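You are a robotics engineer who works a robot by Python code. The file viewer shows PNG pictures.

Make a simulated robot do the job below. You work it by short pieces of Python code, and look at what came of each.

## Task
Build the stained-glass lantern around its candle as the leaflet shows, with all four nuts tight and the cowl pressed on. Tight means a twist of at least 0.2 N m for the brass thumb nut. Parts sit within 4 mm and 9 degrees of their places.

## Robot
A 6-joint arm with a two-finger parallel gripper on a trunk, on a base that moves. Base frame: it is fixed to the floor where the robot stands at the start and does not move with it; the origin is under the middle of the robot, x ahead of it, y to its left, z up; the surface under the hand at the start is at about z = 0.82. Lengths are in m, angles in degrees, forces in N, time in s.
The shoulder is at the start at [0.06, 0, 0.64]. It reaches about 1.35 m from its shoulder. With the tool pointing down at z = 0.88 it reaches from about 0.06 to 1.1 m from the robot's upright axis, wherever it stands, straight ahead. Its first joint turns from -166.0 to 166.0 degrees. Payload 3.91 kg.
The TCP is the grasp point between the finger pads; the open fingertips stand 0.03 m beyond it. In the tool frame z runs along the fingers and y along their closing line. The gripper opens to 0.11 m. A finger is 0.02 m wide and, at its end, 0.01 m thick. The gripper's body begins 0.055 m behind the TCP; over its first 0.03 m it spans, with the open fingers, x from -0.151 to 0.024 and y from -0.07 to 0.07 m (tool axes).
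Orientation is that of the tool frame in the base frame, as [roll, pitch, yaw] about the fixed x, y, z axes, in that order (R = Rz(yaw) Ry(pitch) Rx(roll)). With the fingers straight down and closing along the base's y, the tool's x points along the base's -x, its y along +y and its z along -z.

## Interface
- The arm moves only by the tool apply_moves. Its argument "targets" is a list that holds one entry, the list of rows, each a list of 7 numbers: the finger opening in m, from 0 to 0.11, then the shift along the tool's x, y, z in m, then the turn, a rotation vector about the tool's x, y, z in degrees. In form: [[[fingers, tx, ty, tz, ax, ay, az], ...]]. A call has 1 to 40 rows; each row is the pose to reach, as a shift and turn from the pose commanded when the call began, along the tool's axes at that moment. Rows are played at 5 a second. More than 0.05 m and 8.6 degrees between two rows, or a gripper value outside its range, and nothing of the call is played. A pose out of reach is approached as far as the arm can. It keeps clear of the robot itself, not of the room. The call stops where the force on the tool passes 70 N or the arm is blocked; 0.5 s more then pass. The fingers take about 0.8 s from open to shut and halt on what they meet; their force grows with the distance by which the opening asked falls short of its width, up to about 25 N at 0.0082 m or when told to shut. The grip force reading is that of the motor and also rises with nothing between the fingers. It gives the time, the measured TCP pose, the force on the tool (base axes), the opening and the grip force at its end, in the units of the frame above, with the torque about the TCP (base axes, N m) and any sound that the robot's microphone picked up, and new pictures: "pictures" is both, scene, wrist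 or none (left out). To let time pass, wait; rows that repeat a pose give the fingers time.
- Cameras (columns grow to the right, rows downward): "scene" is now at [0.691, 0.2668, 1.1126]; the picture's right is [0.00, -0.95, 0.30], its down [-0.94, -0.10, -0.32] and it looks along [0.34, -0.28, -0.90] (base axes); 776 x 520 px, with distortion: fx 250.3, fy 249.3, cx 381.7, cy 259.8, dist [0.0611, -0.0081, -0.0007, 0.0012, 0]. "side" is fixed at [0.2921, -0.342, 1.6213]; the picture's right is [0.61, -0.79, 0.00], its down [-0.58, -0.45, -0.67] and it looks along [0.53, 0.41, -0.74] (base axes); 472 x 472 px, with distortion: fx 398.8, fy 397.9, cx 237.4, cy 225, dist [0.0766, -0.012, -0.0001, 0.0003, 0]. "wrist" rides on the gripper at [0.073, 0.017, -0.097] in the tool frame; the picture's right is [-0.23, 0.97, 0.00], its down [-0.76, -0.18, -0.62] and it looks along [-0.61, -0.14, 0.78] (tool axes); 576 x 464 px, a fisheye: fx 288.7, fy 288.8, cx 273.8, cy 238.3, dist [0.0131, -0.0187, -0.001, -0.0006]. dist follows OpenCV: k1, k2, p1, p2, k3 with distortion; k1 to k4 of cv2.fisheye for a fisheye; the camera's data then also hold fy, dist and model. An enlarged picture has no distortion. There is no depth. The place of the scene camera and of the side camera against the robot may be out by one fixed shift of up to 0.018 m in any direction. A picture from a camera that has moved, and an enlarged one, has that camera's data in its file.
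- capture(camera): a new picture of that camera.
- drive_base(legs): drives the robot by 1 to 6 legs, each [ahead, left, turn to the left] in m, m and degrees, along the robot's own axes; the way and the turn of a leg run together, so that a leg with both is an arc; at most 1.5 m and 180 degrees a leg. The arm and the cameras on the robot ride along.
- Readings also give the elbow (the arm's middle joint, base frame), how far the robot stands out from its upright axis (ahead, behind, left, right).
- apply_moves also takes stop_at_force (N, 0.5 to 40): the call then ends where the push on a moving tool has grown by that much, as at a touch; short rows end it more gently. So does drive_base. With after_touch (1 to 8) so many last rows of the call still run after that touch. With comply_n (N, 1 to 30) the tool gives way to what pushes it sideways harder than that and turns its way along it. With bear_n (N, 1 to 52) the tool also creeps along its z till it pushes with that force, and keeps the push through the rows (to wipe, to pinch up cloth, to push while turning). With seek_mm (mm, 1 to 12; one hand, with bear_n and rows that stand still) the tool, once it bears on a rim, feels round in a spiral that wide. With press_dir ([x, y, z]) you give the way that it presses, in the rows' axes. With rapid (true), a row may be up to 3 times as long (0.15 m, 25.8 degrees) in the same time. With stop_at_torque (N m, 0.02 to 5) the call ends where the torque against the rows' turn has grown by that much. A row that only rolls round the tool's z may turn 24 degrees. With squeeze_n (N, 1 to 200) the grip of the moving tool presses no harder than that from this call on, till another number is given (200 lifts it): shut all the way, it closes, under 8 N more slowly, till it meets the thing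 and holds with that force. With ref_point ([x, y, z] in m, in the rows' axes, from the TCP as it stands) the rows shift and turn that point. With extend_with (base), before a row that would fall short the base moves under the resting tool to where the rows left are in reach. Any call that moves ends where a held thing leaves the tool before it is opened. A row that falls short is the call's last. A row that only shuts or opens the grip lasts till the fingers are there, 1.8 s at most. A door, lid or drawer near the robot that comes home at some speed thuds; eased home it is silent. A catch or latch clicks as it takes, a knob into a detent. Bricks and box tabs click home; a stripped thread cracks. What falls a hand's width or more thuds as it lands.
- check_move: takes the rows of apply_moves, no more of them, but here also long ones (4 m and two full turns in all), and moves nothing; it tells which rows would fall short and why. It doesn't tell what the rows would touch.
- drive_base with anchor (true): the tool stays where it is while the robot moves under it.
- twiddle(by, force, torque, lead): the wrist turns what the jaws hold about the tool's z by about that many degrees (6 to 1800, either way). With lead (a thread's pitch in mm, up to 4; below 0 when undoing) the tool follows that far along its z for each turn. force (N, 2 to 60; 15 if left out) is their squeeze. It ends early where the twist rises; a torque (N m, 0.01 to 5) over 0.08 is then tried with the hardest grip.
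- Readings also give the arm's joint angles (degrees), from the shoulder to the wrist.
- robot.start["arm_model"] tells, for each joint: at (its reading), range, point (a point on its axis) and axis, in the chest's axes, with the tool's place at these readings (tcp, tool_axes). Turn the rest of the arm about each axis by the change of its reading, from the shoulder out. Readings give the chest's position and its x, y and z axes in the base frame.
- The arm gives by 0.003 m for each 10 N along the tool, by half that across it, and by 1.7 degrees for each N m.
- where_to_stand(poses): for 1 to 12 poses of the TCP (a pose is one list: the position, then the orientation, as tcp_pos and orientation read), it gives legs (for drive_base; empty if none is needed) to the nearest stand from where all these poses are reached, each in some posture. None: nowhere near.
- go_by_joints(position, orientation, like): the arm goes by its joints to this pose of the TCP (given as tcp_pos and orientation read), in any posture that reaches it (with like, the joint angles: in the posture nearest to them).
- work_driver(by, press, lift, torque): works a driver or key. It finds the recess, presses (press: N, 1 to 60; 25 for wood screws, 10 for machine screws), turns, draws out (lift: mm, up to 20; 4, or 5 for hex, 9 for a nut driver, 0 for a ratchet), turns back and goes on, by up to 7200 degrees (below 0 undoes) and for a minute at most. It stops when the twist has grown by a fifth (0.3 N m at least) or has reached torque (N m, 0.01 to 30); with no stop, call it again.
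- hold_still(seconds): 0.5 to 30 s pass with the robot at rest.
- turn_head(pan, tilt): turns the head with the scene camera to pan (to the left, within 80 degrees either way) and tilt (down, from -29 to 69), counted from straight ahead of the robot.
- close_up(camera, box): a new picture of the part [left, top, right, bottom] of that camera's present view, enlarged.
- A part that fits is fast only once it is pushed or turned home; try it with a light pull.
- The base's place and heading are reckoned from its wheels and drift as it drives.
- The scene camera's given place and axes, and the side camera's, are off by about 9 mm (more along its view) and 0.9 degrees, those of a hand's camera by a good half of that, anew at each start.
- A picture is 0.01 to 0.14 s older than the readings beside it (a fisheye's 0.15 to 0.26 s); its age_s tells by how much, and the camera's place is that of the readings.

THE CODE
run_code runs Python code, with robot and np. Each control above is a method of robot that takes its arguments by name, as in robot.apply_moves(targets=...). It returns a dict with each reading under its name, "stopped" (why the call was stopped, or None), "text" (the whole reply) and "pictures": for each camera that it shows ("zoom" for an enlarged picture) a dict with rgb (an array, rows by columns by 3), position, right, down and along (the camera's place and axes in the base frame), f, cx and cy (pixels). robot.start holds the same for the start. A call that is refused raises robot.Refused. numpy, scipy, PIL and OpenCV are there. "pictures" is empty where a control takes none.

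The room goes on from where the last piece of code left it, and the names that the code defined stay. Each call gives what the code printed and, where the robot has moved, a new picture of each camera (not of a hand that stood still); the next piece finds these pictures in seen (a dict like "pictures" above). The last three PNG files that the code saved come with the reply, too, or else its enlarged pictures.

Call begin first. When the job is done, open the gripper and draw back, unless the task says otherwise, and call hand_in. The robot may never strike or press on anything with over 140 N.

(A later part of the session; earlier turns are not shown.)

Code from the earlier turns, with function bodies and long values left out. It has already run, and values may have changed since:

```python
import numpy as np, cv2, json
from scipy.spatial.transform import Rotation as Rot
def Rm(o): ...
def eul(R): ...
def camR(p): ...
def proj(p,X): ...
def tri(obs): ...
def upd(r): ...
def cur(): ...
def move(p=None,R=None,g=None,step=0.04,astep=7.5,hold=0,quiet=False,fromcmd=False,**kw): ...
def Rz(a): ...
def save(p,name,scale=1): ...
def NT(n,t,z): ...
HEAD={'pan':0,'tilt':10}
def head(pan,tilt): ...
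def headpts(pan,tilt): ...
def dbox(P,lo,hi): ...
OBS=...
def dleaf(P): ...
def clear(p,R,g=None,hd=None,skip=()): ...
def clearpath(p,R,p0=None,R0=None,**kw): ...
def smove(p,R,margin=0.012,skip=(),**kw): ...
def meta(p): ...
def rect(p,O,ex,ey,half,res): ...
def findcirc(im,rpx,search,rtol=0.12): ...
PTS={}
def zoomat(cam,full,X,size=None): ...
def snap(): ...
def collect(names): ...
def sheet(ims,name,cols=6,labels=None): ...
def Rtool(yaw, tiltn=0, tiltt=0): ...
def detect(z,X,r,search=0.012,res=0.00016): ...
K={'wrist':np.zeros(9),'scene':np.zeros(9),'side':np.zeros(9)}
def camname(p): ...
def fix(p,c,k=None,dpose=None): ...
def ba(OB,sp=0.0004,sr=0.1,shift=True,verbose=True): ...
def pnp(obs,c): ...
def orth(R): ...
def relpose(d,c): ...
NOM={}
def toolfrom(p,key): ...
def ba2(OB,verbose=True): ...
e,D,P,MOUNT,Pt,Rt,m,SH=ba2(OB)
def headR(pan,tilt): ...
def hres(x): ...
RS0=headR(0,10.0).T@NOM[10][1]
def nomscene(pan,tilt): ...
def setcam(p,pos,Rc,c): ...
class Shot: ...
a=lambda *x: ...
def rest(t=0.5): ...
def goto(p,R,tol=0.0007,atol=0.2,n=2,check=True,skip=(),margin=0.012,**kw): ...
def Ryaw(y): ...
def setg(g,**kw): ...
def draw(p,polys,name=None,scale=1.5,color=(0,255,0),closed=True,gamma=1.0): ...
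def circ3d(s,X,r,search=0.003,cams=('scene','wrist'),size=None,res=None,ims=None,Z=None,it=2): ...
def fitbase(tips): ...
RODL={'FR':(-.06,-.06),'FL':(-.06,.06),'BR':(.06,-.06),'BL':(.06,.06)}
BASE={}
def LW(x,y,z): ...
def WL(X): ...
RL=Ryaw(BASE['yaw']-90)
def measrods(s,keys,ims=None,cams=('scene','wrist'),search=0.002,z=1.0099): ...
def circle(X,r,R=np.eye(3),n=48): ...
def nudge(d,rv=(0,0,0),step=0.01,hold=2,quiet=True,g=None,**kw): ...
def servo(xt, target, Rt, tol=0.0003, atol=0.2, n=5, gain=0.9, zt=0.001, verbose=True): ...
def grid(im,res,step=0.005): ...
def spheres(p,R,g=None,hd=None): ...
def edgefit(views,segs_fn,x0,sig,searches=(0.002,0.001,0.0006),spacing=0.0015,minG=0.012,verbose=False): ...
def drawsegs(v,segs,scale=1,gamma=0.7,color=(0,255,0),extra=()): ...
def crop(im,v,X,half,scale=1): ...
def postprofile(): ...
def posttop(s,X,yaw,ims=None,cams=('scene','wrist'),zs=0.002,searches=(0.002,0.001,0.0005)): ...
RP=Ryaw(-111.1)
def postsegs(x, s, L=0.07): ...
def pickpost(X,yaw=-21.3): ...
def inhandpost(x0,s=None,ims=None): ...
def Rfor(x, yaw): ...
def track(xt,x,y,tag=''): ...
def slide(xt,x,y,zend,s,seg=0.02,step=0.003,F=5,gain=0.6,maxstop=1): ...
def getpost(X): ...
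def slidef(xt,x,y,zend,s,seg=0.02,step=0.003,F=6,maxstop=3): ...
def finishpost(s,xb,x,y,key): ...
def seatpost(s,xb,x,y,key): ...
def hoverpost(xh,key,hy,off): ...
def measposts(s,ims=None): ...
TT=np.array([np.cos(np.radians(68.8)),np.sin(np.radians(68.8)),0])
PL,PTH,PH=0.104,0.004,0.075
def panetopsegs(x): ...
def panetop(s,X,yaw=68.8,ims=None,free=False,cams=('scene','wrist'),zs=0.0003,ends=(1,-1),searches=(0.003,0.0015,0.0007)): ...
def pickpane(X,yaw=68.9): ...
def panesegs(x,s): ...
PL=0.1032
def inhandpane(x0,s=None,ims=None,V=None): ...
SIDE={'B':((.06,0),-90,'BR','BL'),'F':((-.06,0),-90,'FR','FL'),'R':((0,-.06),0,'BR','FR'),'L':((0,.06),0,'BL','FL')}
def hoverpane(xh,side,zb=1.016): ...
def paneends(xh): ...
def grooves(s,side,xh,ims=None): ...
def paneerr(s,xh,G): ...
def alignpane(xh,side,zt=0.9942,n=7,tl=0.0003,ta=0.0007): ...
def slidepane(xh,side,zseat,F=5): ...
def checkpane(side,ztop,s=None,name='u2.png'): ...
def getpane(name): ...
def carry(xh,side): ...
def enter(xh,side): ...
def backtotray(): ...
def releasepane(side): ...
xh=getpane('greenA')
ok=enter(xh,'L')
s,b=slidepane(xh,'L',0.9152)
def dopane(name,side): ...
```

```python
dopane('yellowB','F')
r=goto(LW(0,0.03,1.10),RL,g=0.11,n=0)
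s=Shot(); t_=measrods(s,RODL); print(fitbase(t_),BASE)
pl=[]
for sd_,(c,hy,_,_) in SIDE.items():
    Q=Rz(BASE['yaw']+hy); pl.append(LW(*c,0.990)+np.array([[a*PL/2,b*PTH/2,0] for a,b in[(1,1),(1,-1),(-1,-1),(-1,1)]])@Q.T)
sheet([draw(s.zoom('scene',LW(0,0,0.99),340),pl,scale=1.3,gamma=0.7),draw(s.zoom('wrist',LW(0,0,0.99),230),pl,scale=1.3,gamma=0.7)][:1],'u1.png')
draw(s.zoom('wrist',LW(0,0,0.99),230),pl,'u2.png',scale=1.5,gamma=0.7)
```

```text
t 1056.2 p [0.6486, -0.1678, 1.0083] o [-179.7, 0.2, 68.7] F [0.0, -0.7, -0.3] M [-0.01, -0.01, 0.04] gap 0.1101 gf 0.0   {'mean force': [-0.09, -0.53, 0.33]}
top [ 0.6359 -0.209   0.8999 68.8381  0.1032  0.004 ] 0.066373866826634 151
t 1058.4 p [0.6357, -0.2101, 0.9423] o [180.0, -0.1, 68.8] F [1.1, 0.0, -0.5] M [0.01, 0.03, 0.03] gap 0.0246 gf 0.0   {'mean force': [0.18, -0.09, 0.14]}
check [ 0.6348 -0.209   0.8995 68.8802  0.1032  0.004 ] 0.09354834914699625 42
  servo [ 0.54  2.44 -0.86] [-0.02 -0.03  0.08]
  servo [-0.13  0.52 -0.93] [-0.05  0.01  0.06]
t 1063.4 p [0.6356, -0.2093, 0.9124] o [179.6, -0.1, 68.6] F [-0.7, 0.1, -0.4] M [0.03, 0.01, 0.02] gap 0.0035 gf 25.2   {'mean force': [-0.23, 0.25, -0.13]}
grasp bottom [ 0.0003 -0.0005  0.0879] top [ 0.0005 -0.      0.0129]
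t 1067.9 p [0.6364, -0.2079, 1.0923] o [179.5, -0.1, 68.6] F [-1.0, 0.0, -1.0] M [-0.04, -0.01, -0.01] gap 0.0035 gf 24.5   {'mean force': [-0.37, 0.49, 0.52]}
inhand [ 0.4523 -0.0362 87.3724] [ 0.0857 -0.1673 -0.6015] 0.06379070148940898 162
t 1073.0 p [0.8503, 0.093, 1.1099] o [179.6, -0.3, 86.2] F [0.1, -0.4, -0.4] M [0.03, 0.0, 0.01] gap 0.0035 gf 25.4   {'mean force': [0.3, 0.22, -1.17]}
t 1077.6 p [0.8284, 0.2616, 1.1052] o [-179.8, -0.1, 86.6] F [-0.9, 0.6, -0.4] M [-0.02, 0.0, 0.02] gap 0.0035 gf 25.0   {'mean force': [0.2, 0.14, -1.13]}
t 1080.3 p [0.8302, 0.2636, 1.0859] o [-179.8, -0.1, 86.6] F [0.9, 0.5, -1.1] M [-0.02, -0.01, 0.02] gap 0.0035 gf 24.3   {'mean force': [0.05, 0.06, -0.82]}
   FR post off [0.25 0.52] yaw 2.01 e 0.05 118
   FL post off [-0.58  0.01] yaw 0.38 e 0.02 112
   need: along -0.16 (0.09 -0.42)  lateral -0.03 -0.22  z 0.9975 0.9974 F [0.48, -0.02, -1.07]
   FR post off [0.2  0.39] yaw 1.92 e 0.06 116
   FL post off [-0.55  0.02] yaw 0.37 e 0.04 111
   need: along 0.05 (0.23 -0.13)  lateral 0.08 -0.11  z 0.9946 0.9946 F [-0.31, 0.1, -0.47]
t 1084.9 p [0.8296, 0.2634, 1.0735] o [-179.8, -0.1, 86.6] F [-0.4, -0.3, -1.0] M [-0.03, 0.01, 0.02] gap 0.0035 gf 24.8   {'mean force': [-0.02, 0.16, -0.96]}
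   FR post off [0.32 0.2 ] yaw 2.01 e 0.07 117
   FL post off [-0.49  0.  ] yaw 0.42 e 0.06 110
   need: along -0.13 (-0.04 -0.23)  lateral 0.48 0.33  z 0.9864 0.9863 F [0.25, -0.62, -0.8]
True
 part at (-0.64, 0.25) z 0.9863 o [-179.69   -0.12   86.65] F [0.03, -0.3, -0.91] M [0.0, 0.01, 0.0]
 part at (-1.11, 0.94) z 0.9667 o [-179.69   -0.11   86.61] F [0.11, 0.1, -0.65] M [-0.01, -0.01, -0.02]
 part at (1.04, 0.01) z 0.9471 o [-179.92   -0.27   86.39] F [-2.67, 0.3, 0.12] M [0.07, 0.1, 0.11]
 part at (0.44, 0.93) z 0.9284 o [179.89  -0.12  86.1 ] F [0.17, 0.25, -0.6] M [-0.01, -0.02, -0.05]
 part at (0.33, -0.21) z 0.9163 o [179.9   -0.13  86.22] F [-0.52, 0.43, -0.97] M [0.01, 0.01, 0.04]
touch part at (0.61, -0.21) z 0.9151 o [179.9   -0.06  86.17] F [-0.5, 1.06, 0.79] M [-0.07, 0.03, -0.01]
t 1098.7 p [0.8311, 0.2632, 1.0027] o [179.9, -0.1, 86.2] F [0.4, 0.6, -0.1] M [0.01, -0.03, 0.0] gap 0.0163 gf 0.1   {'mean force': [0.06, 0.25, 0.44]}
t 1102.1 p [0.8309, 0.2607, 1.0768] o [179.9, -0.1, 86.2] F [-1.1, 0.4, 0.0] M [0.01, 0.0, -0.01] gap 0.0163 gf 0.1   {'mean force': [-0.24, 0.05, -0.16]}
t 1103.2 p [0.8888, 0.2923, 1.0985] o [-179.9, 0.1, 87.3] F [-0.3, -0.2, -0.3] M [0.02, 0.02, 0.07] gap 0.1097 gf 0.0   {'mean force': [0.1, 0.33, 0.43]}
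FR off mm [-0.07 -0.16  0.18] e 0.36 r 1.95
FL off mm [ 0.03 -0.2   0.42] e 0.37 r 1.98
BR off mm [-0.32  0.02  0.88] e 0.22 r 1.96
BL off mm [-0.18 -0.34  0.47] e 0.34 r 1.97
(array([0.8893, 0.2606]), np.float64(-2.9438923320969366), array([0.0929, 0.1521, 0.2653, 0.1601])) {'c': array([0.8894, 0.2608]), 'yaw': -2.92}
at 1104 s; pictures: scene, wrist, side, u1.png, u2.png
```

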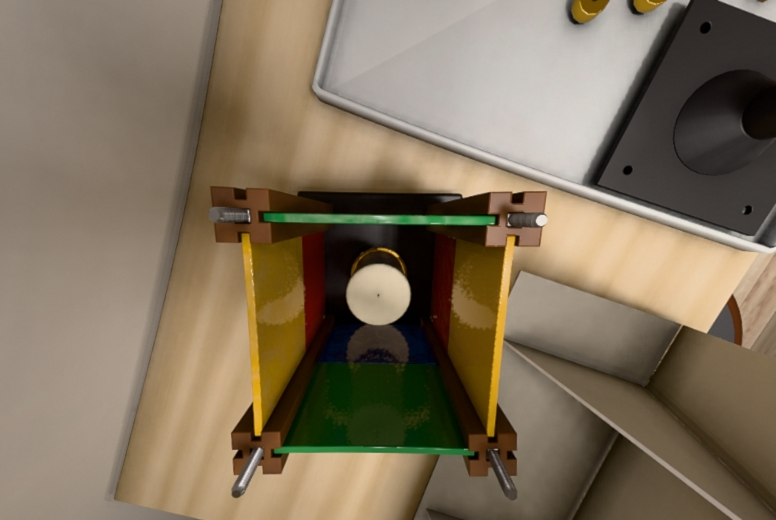

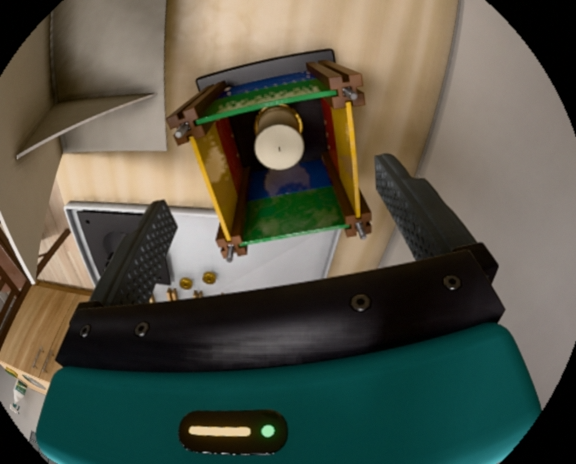

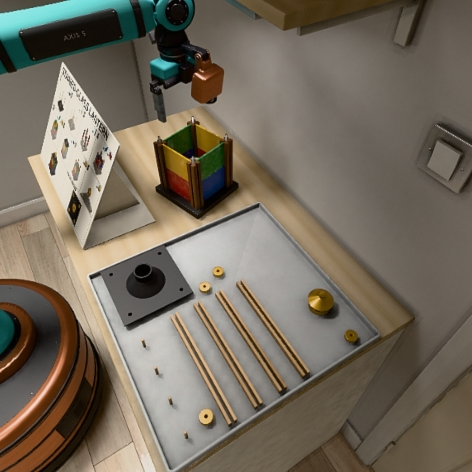

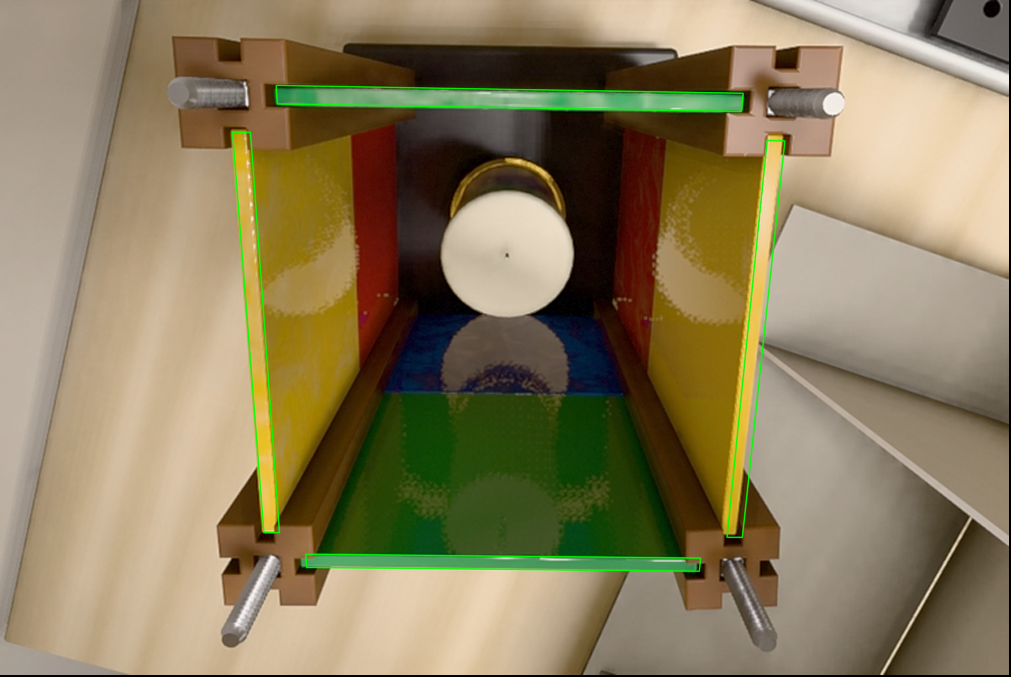

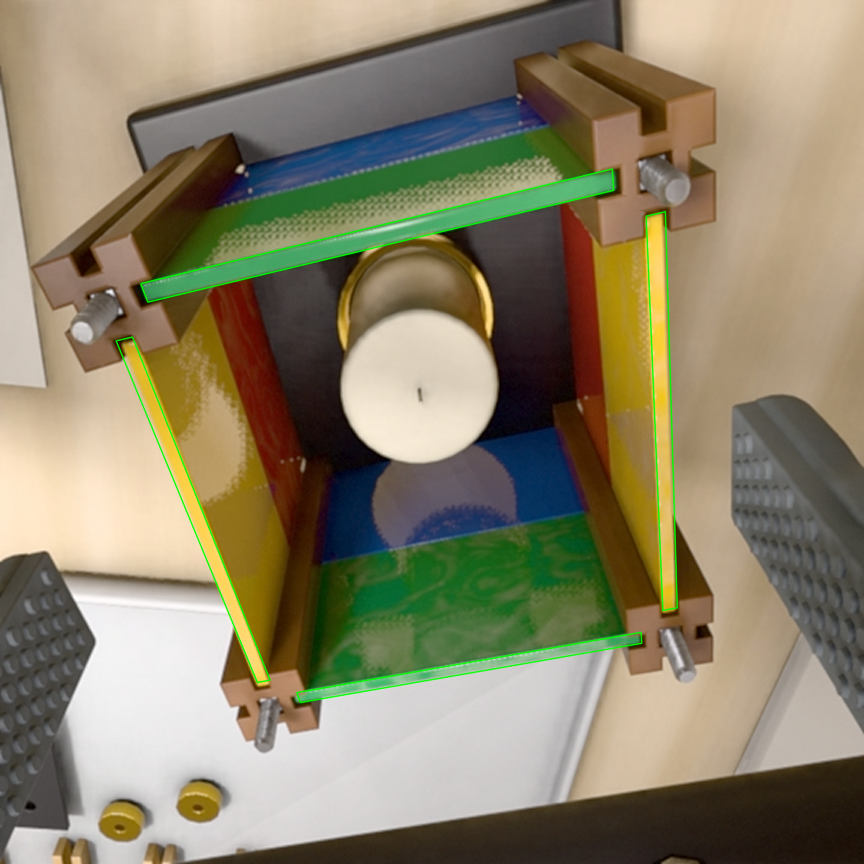

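```python
BASE.update(c=np.array([0.8894,0.2607]),yaw=-2.93)
backtotray()
RC=np.mean([PTS[k] for k in('h1','h2','h3','h4')],0); print(RC)
r=goto(np.r_[RC[:2]+0.035*TT[:2],1.02],RP,g=0.11,n=0)
s=Shot(); ims=[]; H={}
for k in('h1','h2','h3','h4'):
    H[k]=circ3d(s,PTS[k],0.0045,0.002,ims=ims); print(k,H[k])
z1=s.zoom('scene',RC+[0,0,0.03],160); z2=s.zoom('wrist',RC+[0,0,0.03],120)
sheet([draw(z,[circle(RC+[0,0,0.045],0.018)],scale=1.2,gamma=0.45) for z in(z1,z2)],'u1.png'); sheet(ims,'s.png',cols=8)
zz=robot.close_up(camera='side',box=[85,230,205,350])
```

```text
[0.5697 0.1328 0.8423]
t 1109.4 p [0.5806, 0.1667, 1.0177] o [180.0, 0.1, 68.7] F [0.4, 0.8, -0.6] M [-0.02, 0.02, -0.02] gap 0.1097 gf 0.1   {'mean force': [-0.07, 0.46, -0.47]}
h1 (array([0.5359, 0.2108, 0.8425]), np.float64(0.3301689337026809), np.float64(0.004441806795921613))
h2 (array([0.6476, 0.1676, 0.8425]), np.float64(0.3450118684284697), np.float64(0.004421887570740052))
h3 (array([0.6043, 0.0557, 0.8427]), np.float64(0.28806971693769123), np.float64(0.004271831420423537))
h4 (array([0.4926, 0.0991, 0.8424]), np.float64(0.410760073788273), np.float64(0.004377888616915462))
at 1110 s; pictures: scene, wrist, side, u1.png, s.png
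```

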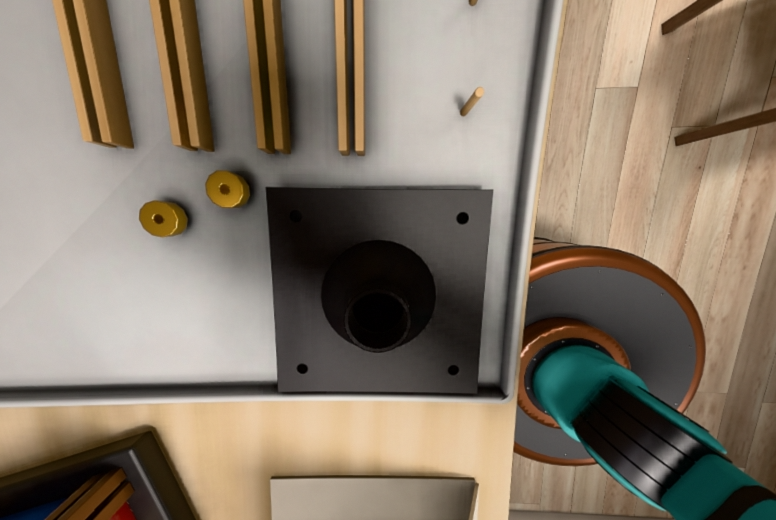

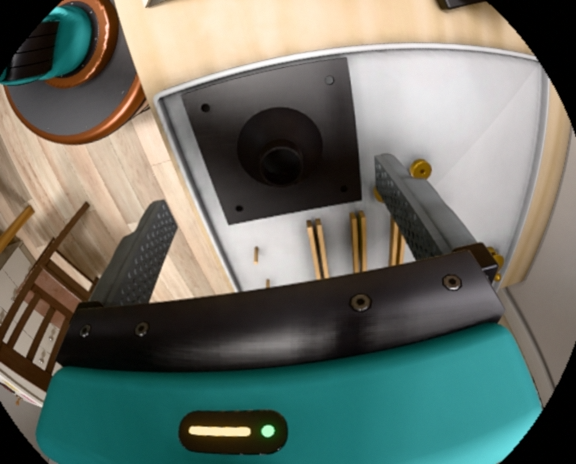

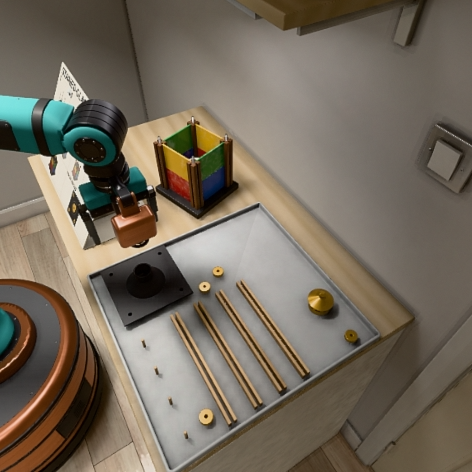

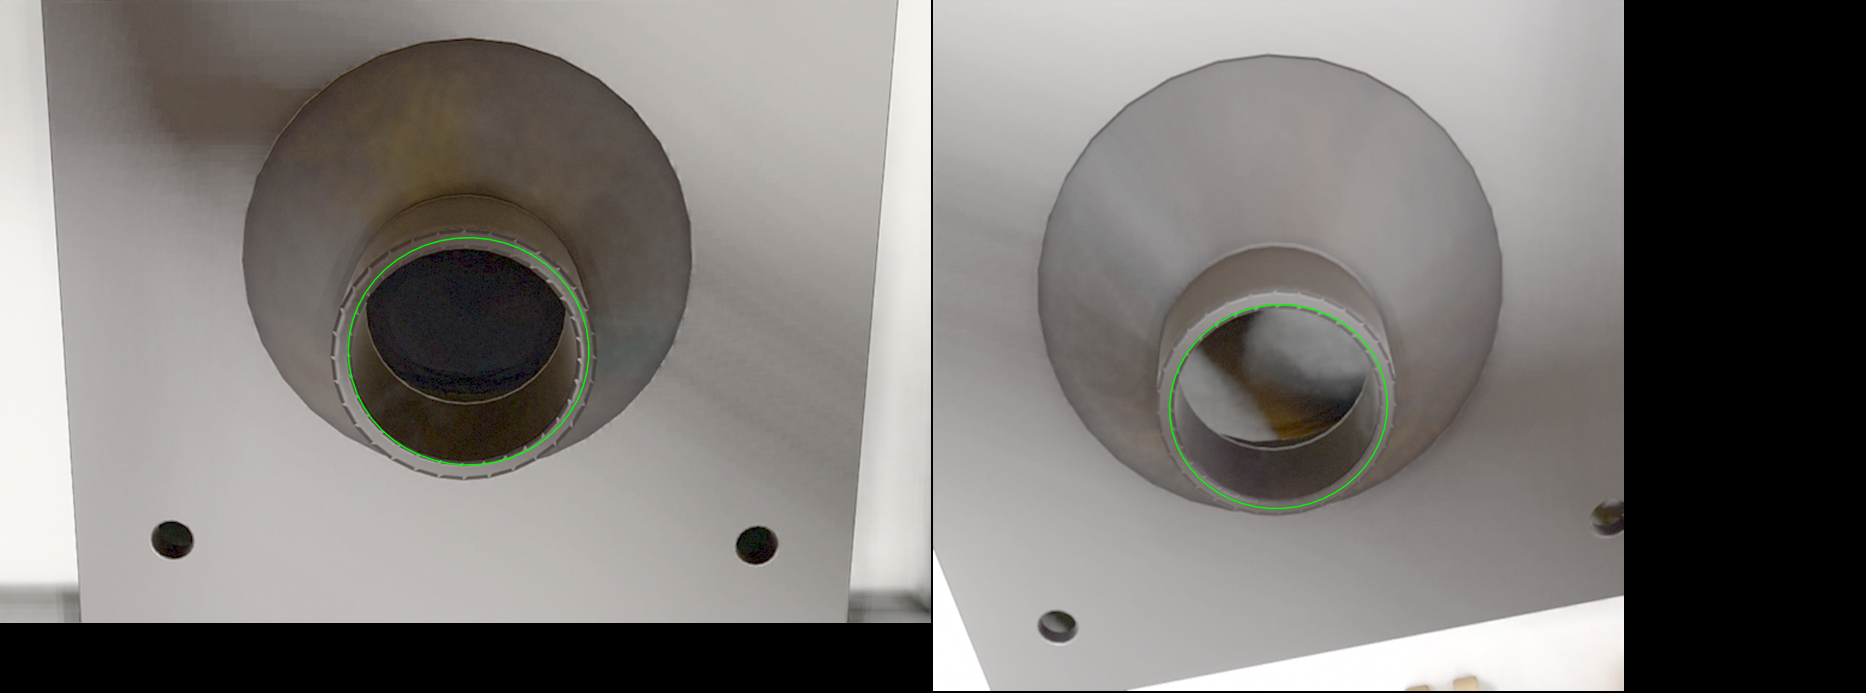

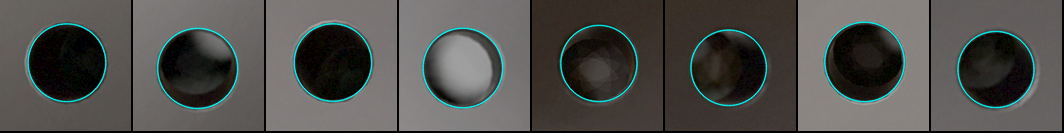

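```python
print(s.r['head pan, tilt'])
Rw=orth(camR(s.raw['wrist']))@NOM['wrist'][1].T; Rr=Rm(s.r['orientation']); Rt_=Rot.from_matrix([Rw,Rr]).mean().as_matrix()
print(np.degrees(Rot.from_matrix(Rt_.T@orth(camR(s.raw['scene']))@RS0.T).as_rotvec()))
HFIX=[0.,0.]
class Shot(Shot):
    def __init__(s,wait=0.5):
        r=upd(robot.hold_still(seconds=wait)); s.r={k:v for k,v in r.items() if k not in('pictures','text')}
        s.raw=snap(); s.solve()
    def solve(s,fx=None):
        r=s.r; fx=HFIX if fx is None else fx
        pan,tilt=HEAD['pan']+fx[0],HEAD['tilt']+fx[1]
        sp,sR=nomscene(pan,tilt)
        Rs=orth(camR(s.raw['scene']))@sR.T; Rw=orth(camR(s.raw['wrist']))@NOM['wrist'][1].T; Rr=Rm(r['orientation'])
        s.R=Rot.from_matrix([Rs,Rw,Rr]).mean(weights=[1.2,1,1]).as_matrix()
        ps=s.raw['scene']['position']-s.R@sp; pw=s.raw['wrist']['position']-s.R@NOM['wrist'][0]
        s.p=0.6*ps+0.32*np.array(r['tcp_pos'])+0.08*pw
        k=K['scene']; s.pose={'scene':(s.p+s.R@(sp+sR@k[:3])+k[6:9],s.R@sR@Rot.from_rotvec(k[3:6]).as_matrix()),
                              'wrist':(s.p+s.R@MOUNT['wrist'][0],s.R@MOUNT['wrist'][1])}
        s.s=setcam(s.raw['scene'],*s.pose['scene'],'scene'); s.w=setcam(s.raw['wrist'],*s.pose['wrist'],'wrist')
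        s.c={'scene':s.s,'wrist':s.w}
s=Shot(); UV={}
for k in H:
    for c in('scene','wrist'):
        z=s.zoom(c,H[k][0]); Xc,rr,sc_,v=detect(z,H[k][0],0.0045,0.0015,0.0001); UV[k,c]=(z,proj(z,Xc))
def hfit(fx):
    s.solve(fx); P=[tri([(setcam(UV[k,c][0],*s.pose[c],c),UV[k,c][1]) for c in('scene','wrist')]) for k in H]
    X=np.array([p[0] for p in P]); return X,np.array([p[1][0] for p in P]),np.linalg.norm(X-np.roll(X,1,0),axis=1)*1000
for fx in [(0,0),(0.05,0),(0.1,0),(0.15,0),(-0.1,0),(0.1,0.1),(0.1,-0.1)]:
    X,e,d=hfit(fx); print(fx,e.round(2),d.round(2),X[:,2].mean())
```

```text
[-0.1, 10.0]
[ 0.1089  9.9626 -0.036 ]
(0, 0) [0.33 0.35 0.28 0.41] [119.83 119.69 119.96 119.8 ] 0.8425463053983064
(0.05, 0) [0.47 0.48 0.41 0.54] [119.85 119.68 119.91 119.78] 0.8425826205338369
(0.1, 0) [0.6  0.61 0.54 0.67] [119.86 119.66 119.86 119.76] 0.8426199390157278
(0.15, 0) [0.73 0.74 0.67 0.81] [119.88 119.65 119.81 119.75] 0.8426582598619845
(-0.1, 0) [0.07 0.09 0.02 0.15] [119.8  119.72 120.05 119.83] 0.8424766889975287
(0.1, 0.1) [0.59 0.58 0.47 0.69] [119.47 119.3  119.5  119.31] 0.8434198516980244
(0.1, -0.1) [0.61 0.65 0.61 0.65] [120.25 120.03 120.23 120.22] 0.8418159221022481
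at 1110 s; pictures: scene, wrist, side, 2147_zoom.png, 2148_zoom.png, 2149_zoom.png
```

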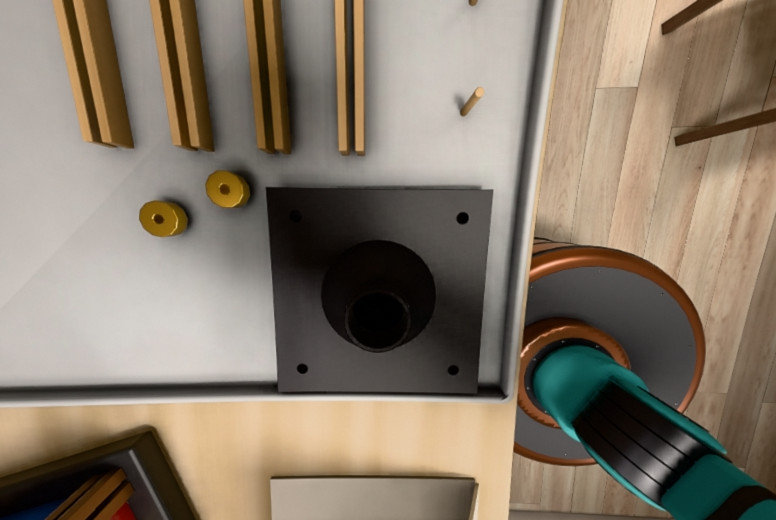

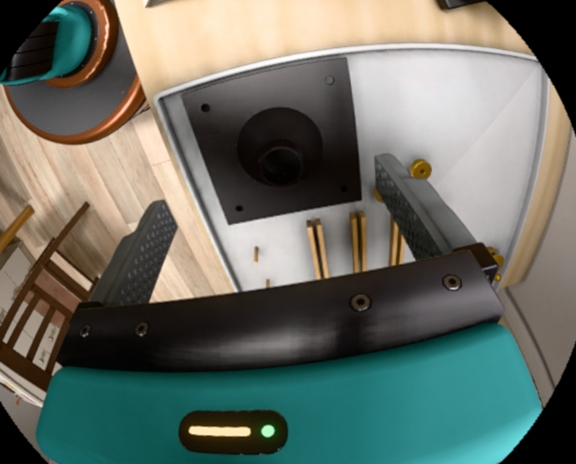

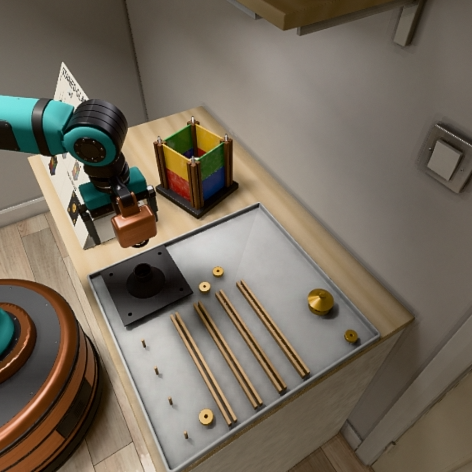

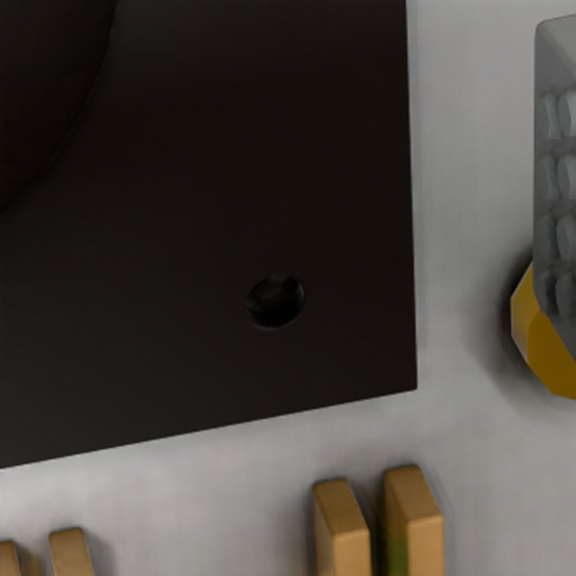

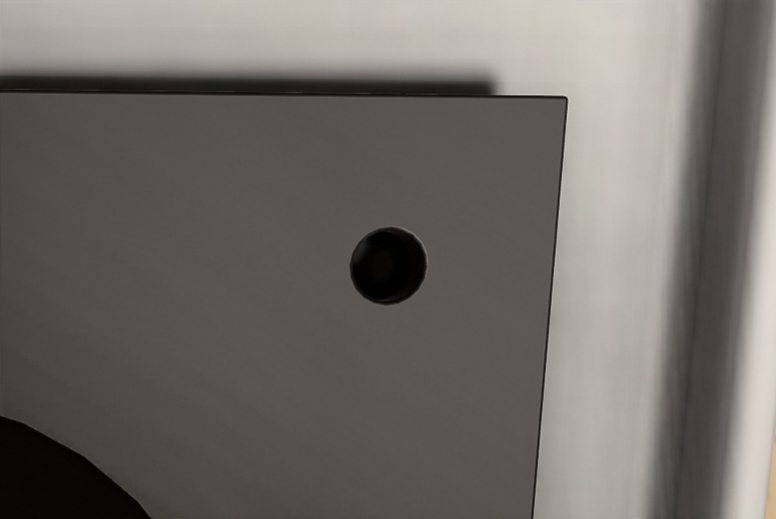

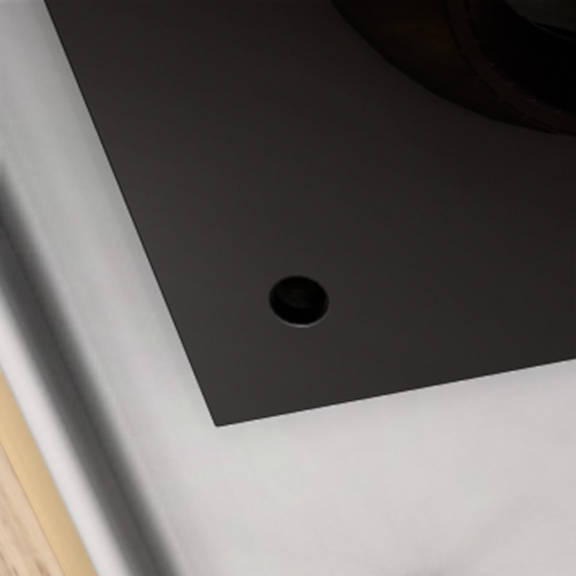

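```python
HFIX[:]=[-0.125,-0.03]
X,e,d=hfit(HFIX); RC=X.mean(0); print(RC,e,d)
ims=[]; col=circ3d(s,RC+[0,0,0.0435],0.0198,0.002,ims=ims,res=0.0002,size=100); print(col)
ryaw=np.degrees(np.arctan2(*((X[0]-X[3])+(X[1]-X[2]))[1::-1])); print(ryaw)
RR=Ryaw(ryaw-180); print(clear([RC[0],RC[1],0.899],RR,g=0.06))
r=goto([RC[0],RC[1],0.935],RR,g=0.062)
s=Shot(); print(circ3d(s,X[0],0.0045,0.002,cams=('wrist',)),X[0])
r=move([RC[0],RC[1],0.903],RR,step=0.005,stop_at_force=3,hold=1); assert not r['stopped']
s=servo([0,0,0],[RC[0],RC[1],0.9],RR,tol=0.0006,atol=0.3,n=3,gain=0.7)
sheet(ims,'s.png')
```

```text
[0.5702 0.1333 0.8422] [0.0061 0.0305 0.0233 0.0734] [119.9041 119.8316 120.1895 119.9763]
(array([0.5702, 0.1335, 0.8873]), np.float64(0.0699824996584719), np.float64(0.017257991060538568))
68.84721983770032
[(0.009, 'head', 'tpanes'), (0.043, 'body', 'tpanes'), (0.047, 'fing', 'table')]
t 1113.1 p [0.569, 0.1358, 0.935] o [180.0, 0.0, 68.8] F [-1.0, 1.0, -0.1] M [-0.02, -0.01, -0.04] gap 0.0622 gf 0.2   {'mean force': [-0.14, -0.07, 0.38]}
(array([0.5354, 0.211 , 0.8424]), np.float64(0.0), np.float64(0.004421360217890581)) [0.536  0.2109 0.8424]
t 1115.6 p [0.5716, 0.1319, 0.9045] o [180.0, 0.0, 68.8] F [0.1, 0.9, 0.1] M [0.02, 0.0, 0.02] gap 0.0622 gf 0.0   {}
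  servo [-1.78  1.2  -3.49] [-0.07 -0.07  0.02]
  servo [-0.22  0.29 -0.74] [-0.01 -0.03 -0.  ]
at 1117 s; pictures: scene, wrist, side, s.png
```

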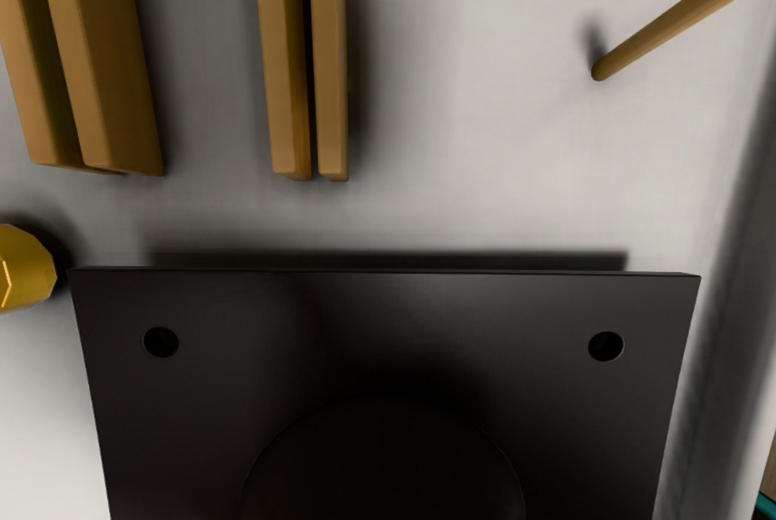

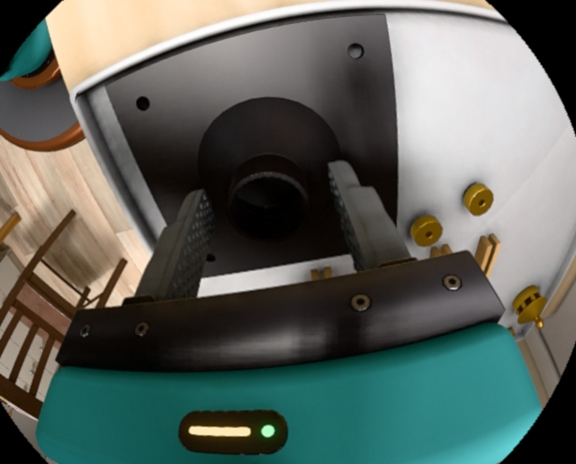

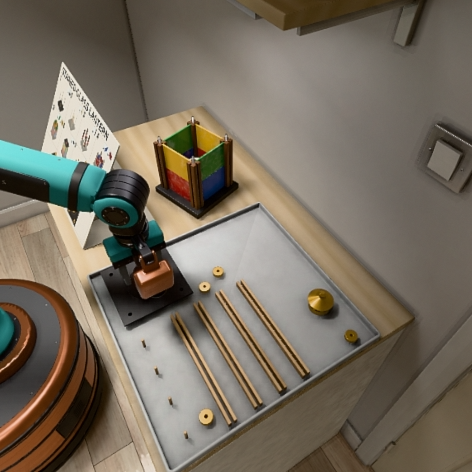

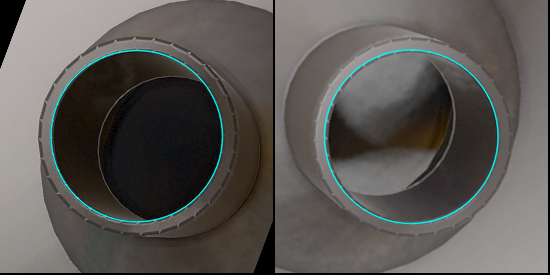

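```python
OBS['tpanes']=([0.48,-0.02,0.8],[0.68,0.25,0.845])
r=setg(0.0)
sg=Shot(); HT=np.array([sg.tool(x) for x in X]); print(HT*1000)
r=nudge([0,0,0.03],step=0.004,stop_at_force=20,quiet=False)
def roofholes(s,HT,ims=None):
    out=[]
    for h in HT:
        c='scene' if h[0]<0 else 'wrist'
        Xh,e,rr=circ3d(s,s.world(h),0.0045,0.002,cams=(c,),ims=ims); out.append(s.tool(Xh)); print('  ',c,(s.tool(Xh)*1000).round(2),'r %.2f'%(rr*1000))
    return np.array(out)
s=Shot(); ims=[]; HT1=roofholes(s,HT,ims); sheet(ims,'s.png'); print(s.r['mean force'],eul(s.R))
```

```text
t 1118.3 p [0.5711, 0.1319, 0.901] o [180.0, -0.1, 68.8] F [-0.9, 0.5, 1.1] M [0.09, 0.24, 0.01] gap 0.0398 gf 25.0   {'mean force': [-0.84, 0.03, 0.35]}
[[ 60.6479 -60.4109  58.4165]
 [ 60.5794  59.4206  58.5697]
 [-59.6098  59.3649  58.3114]
 [-59.256  -60.6109  58.374 ]]
t 1122.2 p [0.5713, 0.1341, 0.9307] o [179.6, -0.1, 68.8] F [0.2, 0.0, -4.1] M [-0.01, -0.02, 0.01] gap 0.0398 gf 25.7   {'mean force': [0.04, 0.15, -3.54]}
   wrist [ 60.21 -60.41  58.42] r 4.56
   wrist [60.53 58.98 58.57] r 3.93
   scene [-59.17  60.62  58.32] r 4.56
   scene [-59.25 -60.39  58.38] r 4.37
[-0.26, 0.05, -3.58] [179.6489  -0.0968  68.8271]
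at 1123 s; pictures: scene, wrist, side, s.png
```

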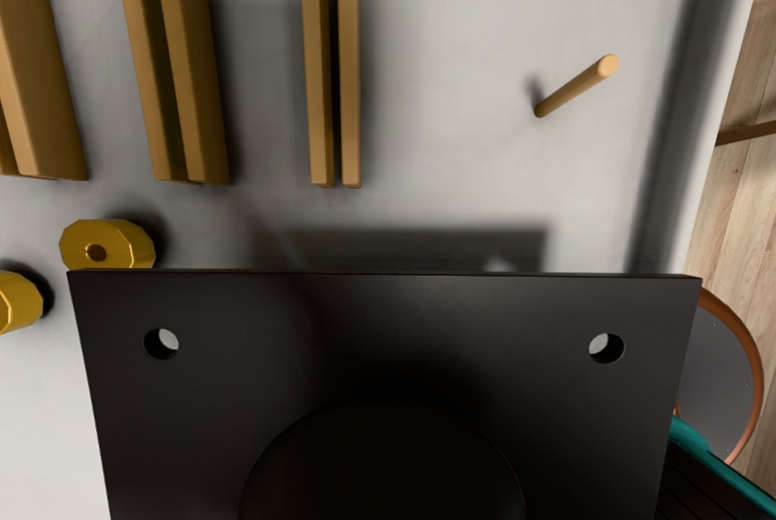

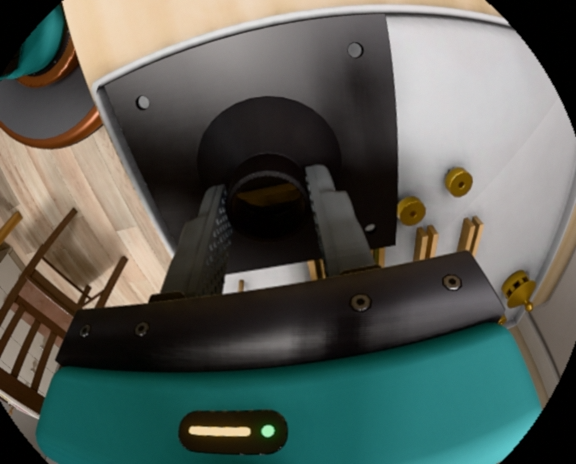

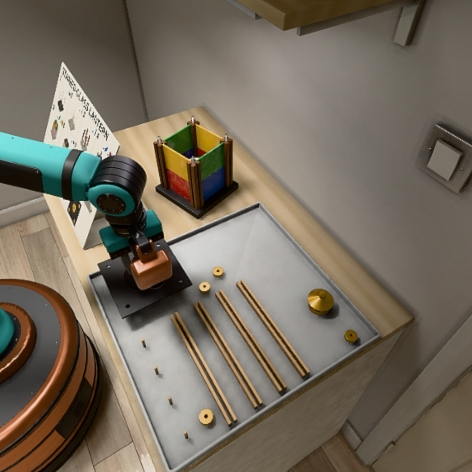

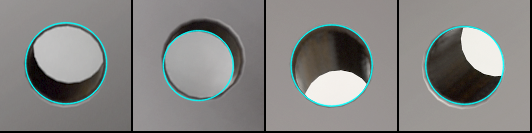

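```python
xr=np.array([0.0006,0.0,0.0584])
r=nudge([0,0,0.17],step=0.02,quiet=False)
r=smove(NT(0.70,0.33,1.10),RL,step=0.02,astep=4,quiet=True)
r=goto(LW(0,0,1.10),RL,step=0.02,n=1)
s=Shot(); ims=[]; HT1=roofholes(s,HT,ims)
r=nudge(LW(0,0,1.021)-s.world(xr),step=0.003,stop_at_force=3,quiet=False)
s=Shot(); HT1=roofholes(s,HT,ims); print(WL(s.world(xr)),eul(s.R))
vs=[]
for h in HT1:
    c='scene' if h[0]<0 else 'wrist'; Xh=s.world(h); k=min(RODL,key=lambda k:np.linalg.norm(WL(Xh)[:2]-RODL[k]))
    print(k,((WL(Xh)[:2]-RODL[k])*1000).round(2),Xh[2])
    v=s.zoom(c,Xh); vs.append(crop(draw(v,[circle(Xh,0.0045),(circle(LW(*RODL[k],1.01),0.002),(255,0,0))],scale=1,gamma=0.6),v,Xh,180))
sheet(vs,'u1.png'); sheet(ims,'s.png',cols=8)
```

```text
t 1125.1 p [0.5737, 0.1334, 1.0986] o [179.6, -0.2, 68.8] F [0.0, 0.1, -3.5] M [0.01, -0.02, -0.01] gap 0.0398 gf 25.1   {'mean force': [-0.17, 0.24, -2.43]}
t 1131.8 p [0.8896, 0.2596, 1.0996] o [179.8, 0.0, 87.6] F [-0.2, -0.2, -3.8] M [0.01, -0.03, 0.01] gap 0.0398 gf 24.6   {'mean force': [0.0, 0.05, -3.34]}
   wrist [ 60.18 -60.7   58.42] r 4.36
   wrist [60.35 59.72 58.57] r 4.54
   scene [-59.22  60.36  58.31] r 4.33
   scene [-59.25 -60.45  58.37] r 4.35
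t 1134.2 p [0.889, 0.2596, 1.079] o [179.8, 0.0, 87.6] F [0.1, -0.7, -3.9] M [-0.03, 0.02, -0.03] gap 0.0398 gf 25.3   {'mean force': [0.35, 0.2, -3.68]}
   wrist [ 60.22 -60.46  58.42] r 4.55
   wrist [60.3  59.77 58.57] r 4.49
   scene [-59.23  60.36  58.31] r 4.33
   scene [-59.25 -60.43  58.37] r 4.37
[-0.0002 -0.0006  1.0205] [179.875   -0.0021  87.5056]
FL [-1.14 -1.45] 1.0203715581783044
BL [-0.92 -0.46] 1.0204798458934965
BR [0.58 0.02] 1.0207335255513617
FR [-0.21 -0.92] 1.0204092028588376
at 1135 s; pictures: scene, wrist, side, u1.png, s.png
```

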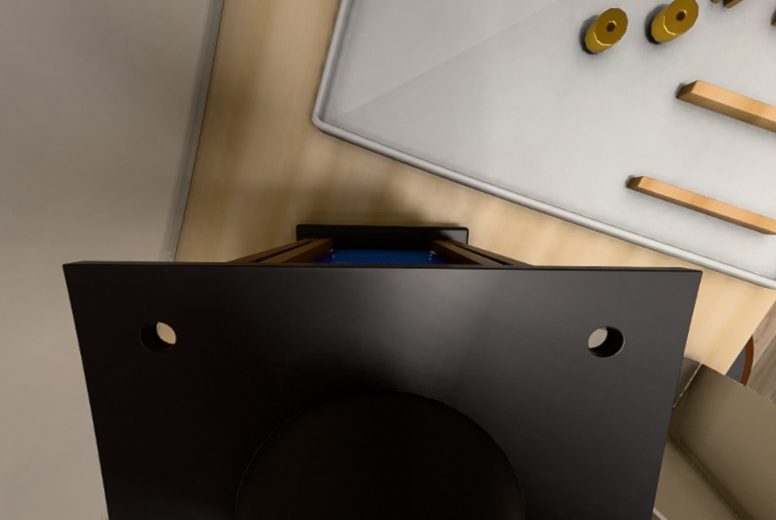

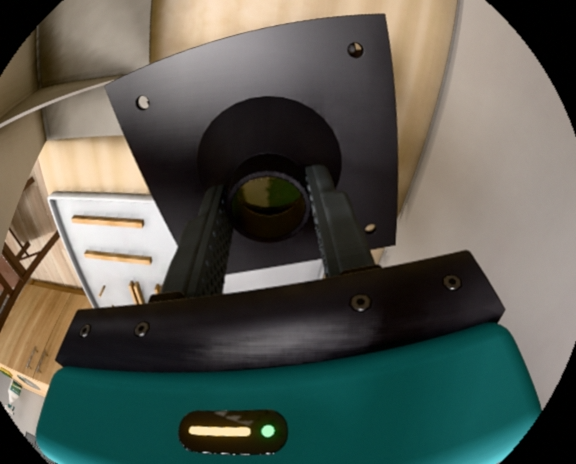

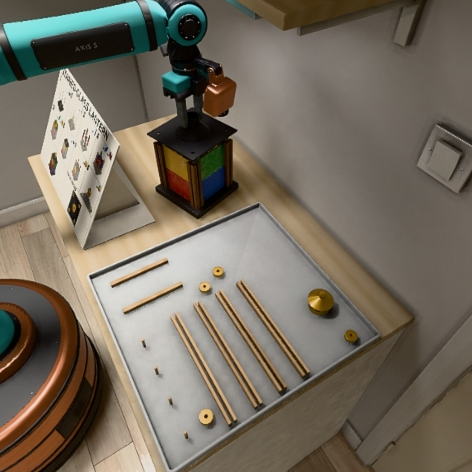

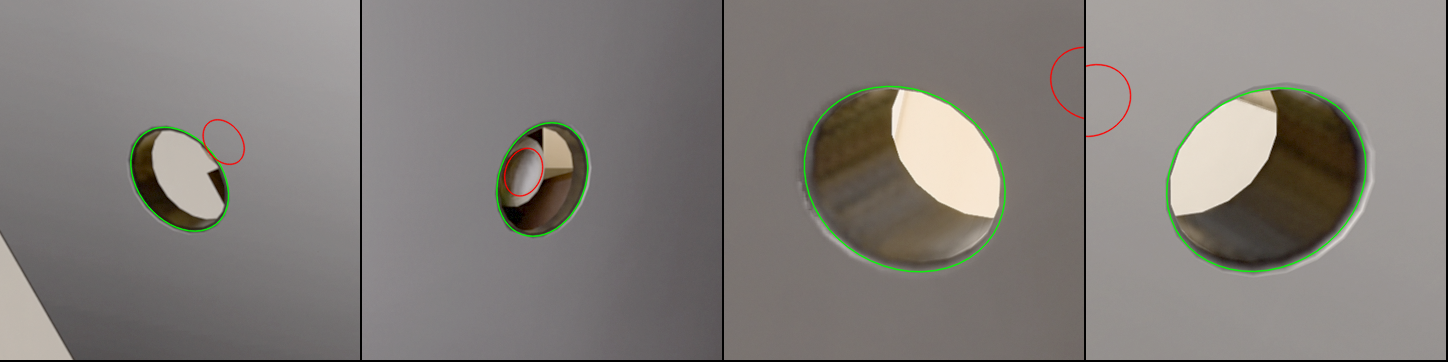

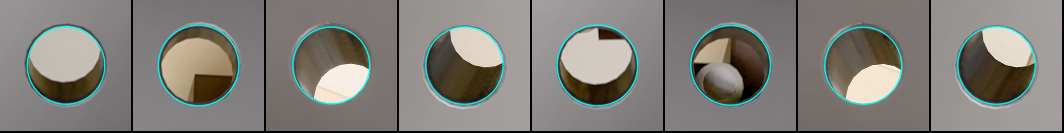

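```python
xr=np.array([0.0005,-0.0002,0.0584])
s=servo(xr,LW(0,0,1.0175),RL,tol=0.0005,atol=0.25,n=4,gain=0.7)
r=nudge([0,0,-0.012],step=0.001,stop_at_force=3,quiet=False)
s,b=track(xr,0,0)
if not r['stopped']:
    r=nudge([0,0,-0.012],step=0.001,stop_at_force=5,quiet=False)
    s,b=track(xr,0,0)
```

```text
servo [ 0.47  0.69 -3.02] [ 0.    0.12 -0.39]
  servo [-0.12 -0.03 -1.38] [-0.07  0.08  0.13]
  servo [-0.12 -0.03 -1.38] [-0.07  0.08  0.14]
  servo [-0.22 -0.58  0.01] [-0.04  0.09  0.14]
  servo [-0.23 -0.58  0.01] [-0.04  0.09  0.14]
t 1143.6 p [0.8882, 0.2603, 1.0649] o [179.9, -0.1, 86.9] F [0.0, 0.7, -2.6] M [0.0, -0.02, 0.01] gap 0.0398 gf 25.2   {'mean force': [-0.08, 0.07, -4.01]}
 part at (-0.95, -0.14) z 1.0060 o [179.92  -0.06  86.94] F [0.37, 0.0, -3.44] M [0.0, 0.0, 0.01]
t 1147.6 p [0.8894, 0.2604, 1.055] o [-180.0, -0.1, 86.9] F [0.0, 0.3, -0.8] M [0.08, 0.11, 0.02] gap 0.0398 gf 25.4 STOP: stopped in row 14: the force on the tool changed by as much as was asked; the commanded pose now lies on the row's line, as far along as the tool got {'mean force': [0.24, -0.1, 1.08]}
 part at (-0.32, -0.07) z 0.9962 o [180.    -0.01  86.95] F [0.39, -0.05, -1.96] M [-0.09, 0.08, -0.02]
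at 1148 s; pictures: scene, wrist, side
```

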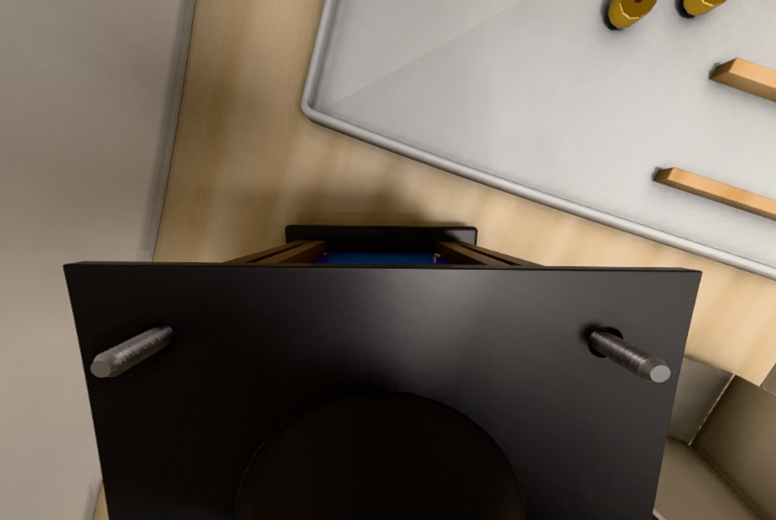

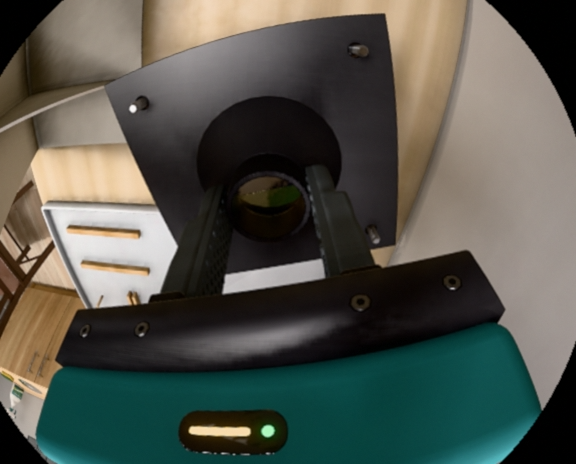

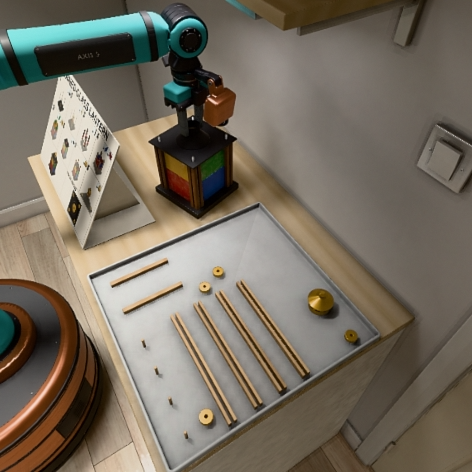

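```python
r=setg(0.062)
r=nudge([0,0,0.055],step=0.01,stop_at_force=4,quiet=False)
OBS['rods']=([0.625,0.465,0.8],[0.835,0.675,1.011])
s=Shot(); t_=measrods(s,['FR','BR'],cams=('scene',)); t_.update(measrods(s,['FL','BL'],cams=('wrist',))); print(fitbase(t_))
r=smove(LW(0,-0.17,1.11),RL,quiet=True)
r=smove(NT(0.66,0.28,1.05),RP,quiet=True,g=0.11)
r=goto(NT(0.615,0.29,0.96),RP,n=0)
s=Shot(); ims=[]
NUT={k:circ3d(s,PTS[k],0.0034,0.002,ims=ims)[0] for k in('n1','n2')}; print(NUT)
sheet(ims,'s.png')
r=goto(NT(0.615,0.20,0.90),RP,n=0)
s=Shot(); z=s.zoom('scene',NUT['n1']-[0,0,0.007],86); z2=s.zoom('scene',NUT['n2']-[0,0,0.007],86)
sheet([draw(v,[circle(X_,0.013),(circle(X_-[0,0,0.010],0.013),(255,0,0)),(circle(X_-[0,0,0.0154],0.013),(0,0,255))],scale=1.2,gamma=0.7) for v,X_ in((z,NUT['n1']),(z2,NUT['n2'])) if v is not None],'u1.png')
```

```text
t 1149.7 p [0.8893, 0.2602, 1.0547] o [-180.0, -0.1, 86.9] F [-0.1, -0.7, -1.2] M [0.03, 0.01, 0.0] gap 0.0617 gf 0.0   {'mean force': [-0.05, -0.03, -0.38]}
t 1152.5 p [0.8891, 0.2595, 1.1106] o [-180.0, -0.1, 86.9] F [0.3, 0.2, 0.7] M [-0.01, 0.01, -0.01] gap 0.0617 gf 0.0   {'mean force': [0.07, -0.07, 0.08]}
FR off mm [-0.15  0.04  0.  ] e 0.00 r 2.02
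BR off mm [0.19 0.05 0.  ] e 0.00 r 2.00
FL off mm [-0.34 -0.21  0.  ] e 0.00 r 2.05
BL off mm [-0.14 -0.21  0.  ] e 0.00 r 2.02
(array([0.8893, 0.2606]), np.float64(-2.866403019360211), array([0.2177, 0.244 , 0.1751, 0.1975]))
t 1157.6 p [0.6775, 0.0371, 0.9615] o [-179.6, 0.3, 68.8] F [-0.5, 0.1, 0.6] M [0.01, 0.0, 0.03] gap 0.1099 gf 0.1   {'mean force': [0.15, 0.1, -1.32]}
{'n1': array([0.6956, 0.0243, 0.84  ]), 'n2': array([0.6439, 0.0212, 0.8403])}
t 1159.2 p [0.6451, -0.0439, 0.9004] o [180.0, 0.2, 68.8] F [-0.9, -0.2, 0.7] M [0.0, 0.02, 0.0] gap 0.1099 gf 0.2   {'mean force': [0.08, -1.12, -0.44]}
Traceback (most recent call last):
  File "code91", line 13, in <module>
    sheet([draw(v,[circle(X_,0.013),(circle(X_-[0,0,0.010],0.013),(255,0,0)),(circle(X_-[0,0,0.0154],0.013),(0,0,255))],scale=1.2,gamma=0.7) for v,X_ in((z,NUT['n1']),(z2,NUT['n2'])) if v is not None],'u1.png')
    ~~~~~^^^^^^^^^^^^^^^^^^^^^^^^^^^^^^^^^^^^^^^^^^^^^^^^^^^^^^^^^^^^^^^^^^^^^^^^^^^^^^^^^^^^^^^^^^^^^^^^^^^^^^^^^^^^^^^^^^^^^^^^^^^^^^^^^^^^^^^^^^^^^^^^^^^^^^^^^^^^^^^^^^^^^^^^^^^^^^^^^^^^^^^^^^^^^^^^^^^^^^^^^
  File "code17", line 24, in sheet
    h=max(i.shape[0] for i in ims); w=max(i.shape[1] for i in ims); rows=(len(ims)+cols-1)//cols
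ValueError: max() iterable argument is empty
at 1160 s; pictures: scene, wrist, side, s.png
```

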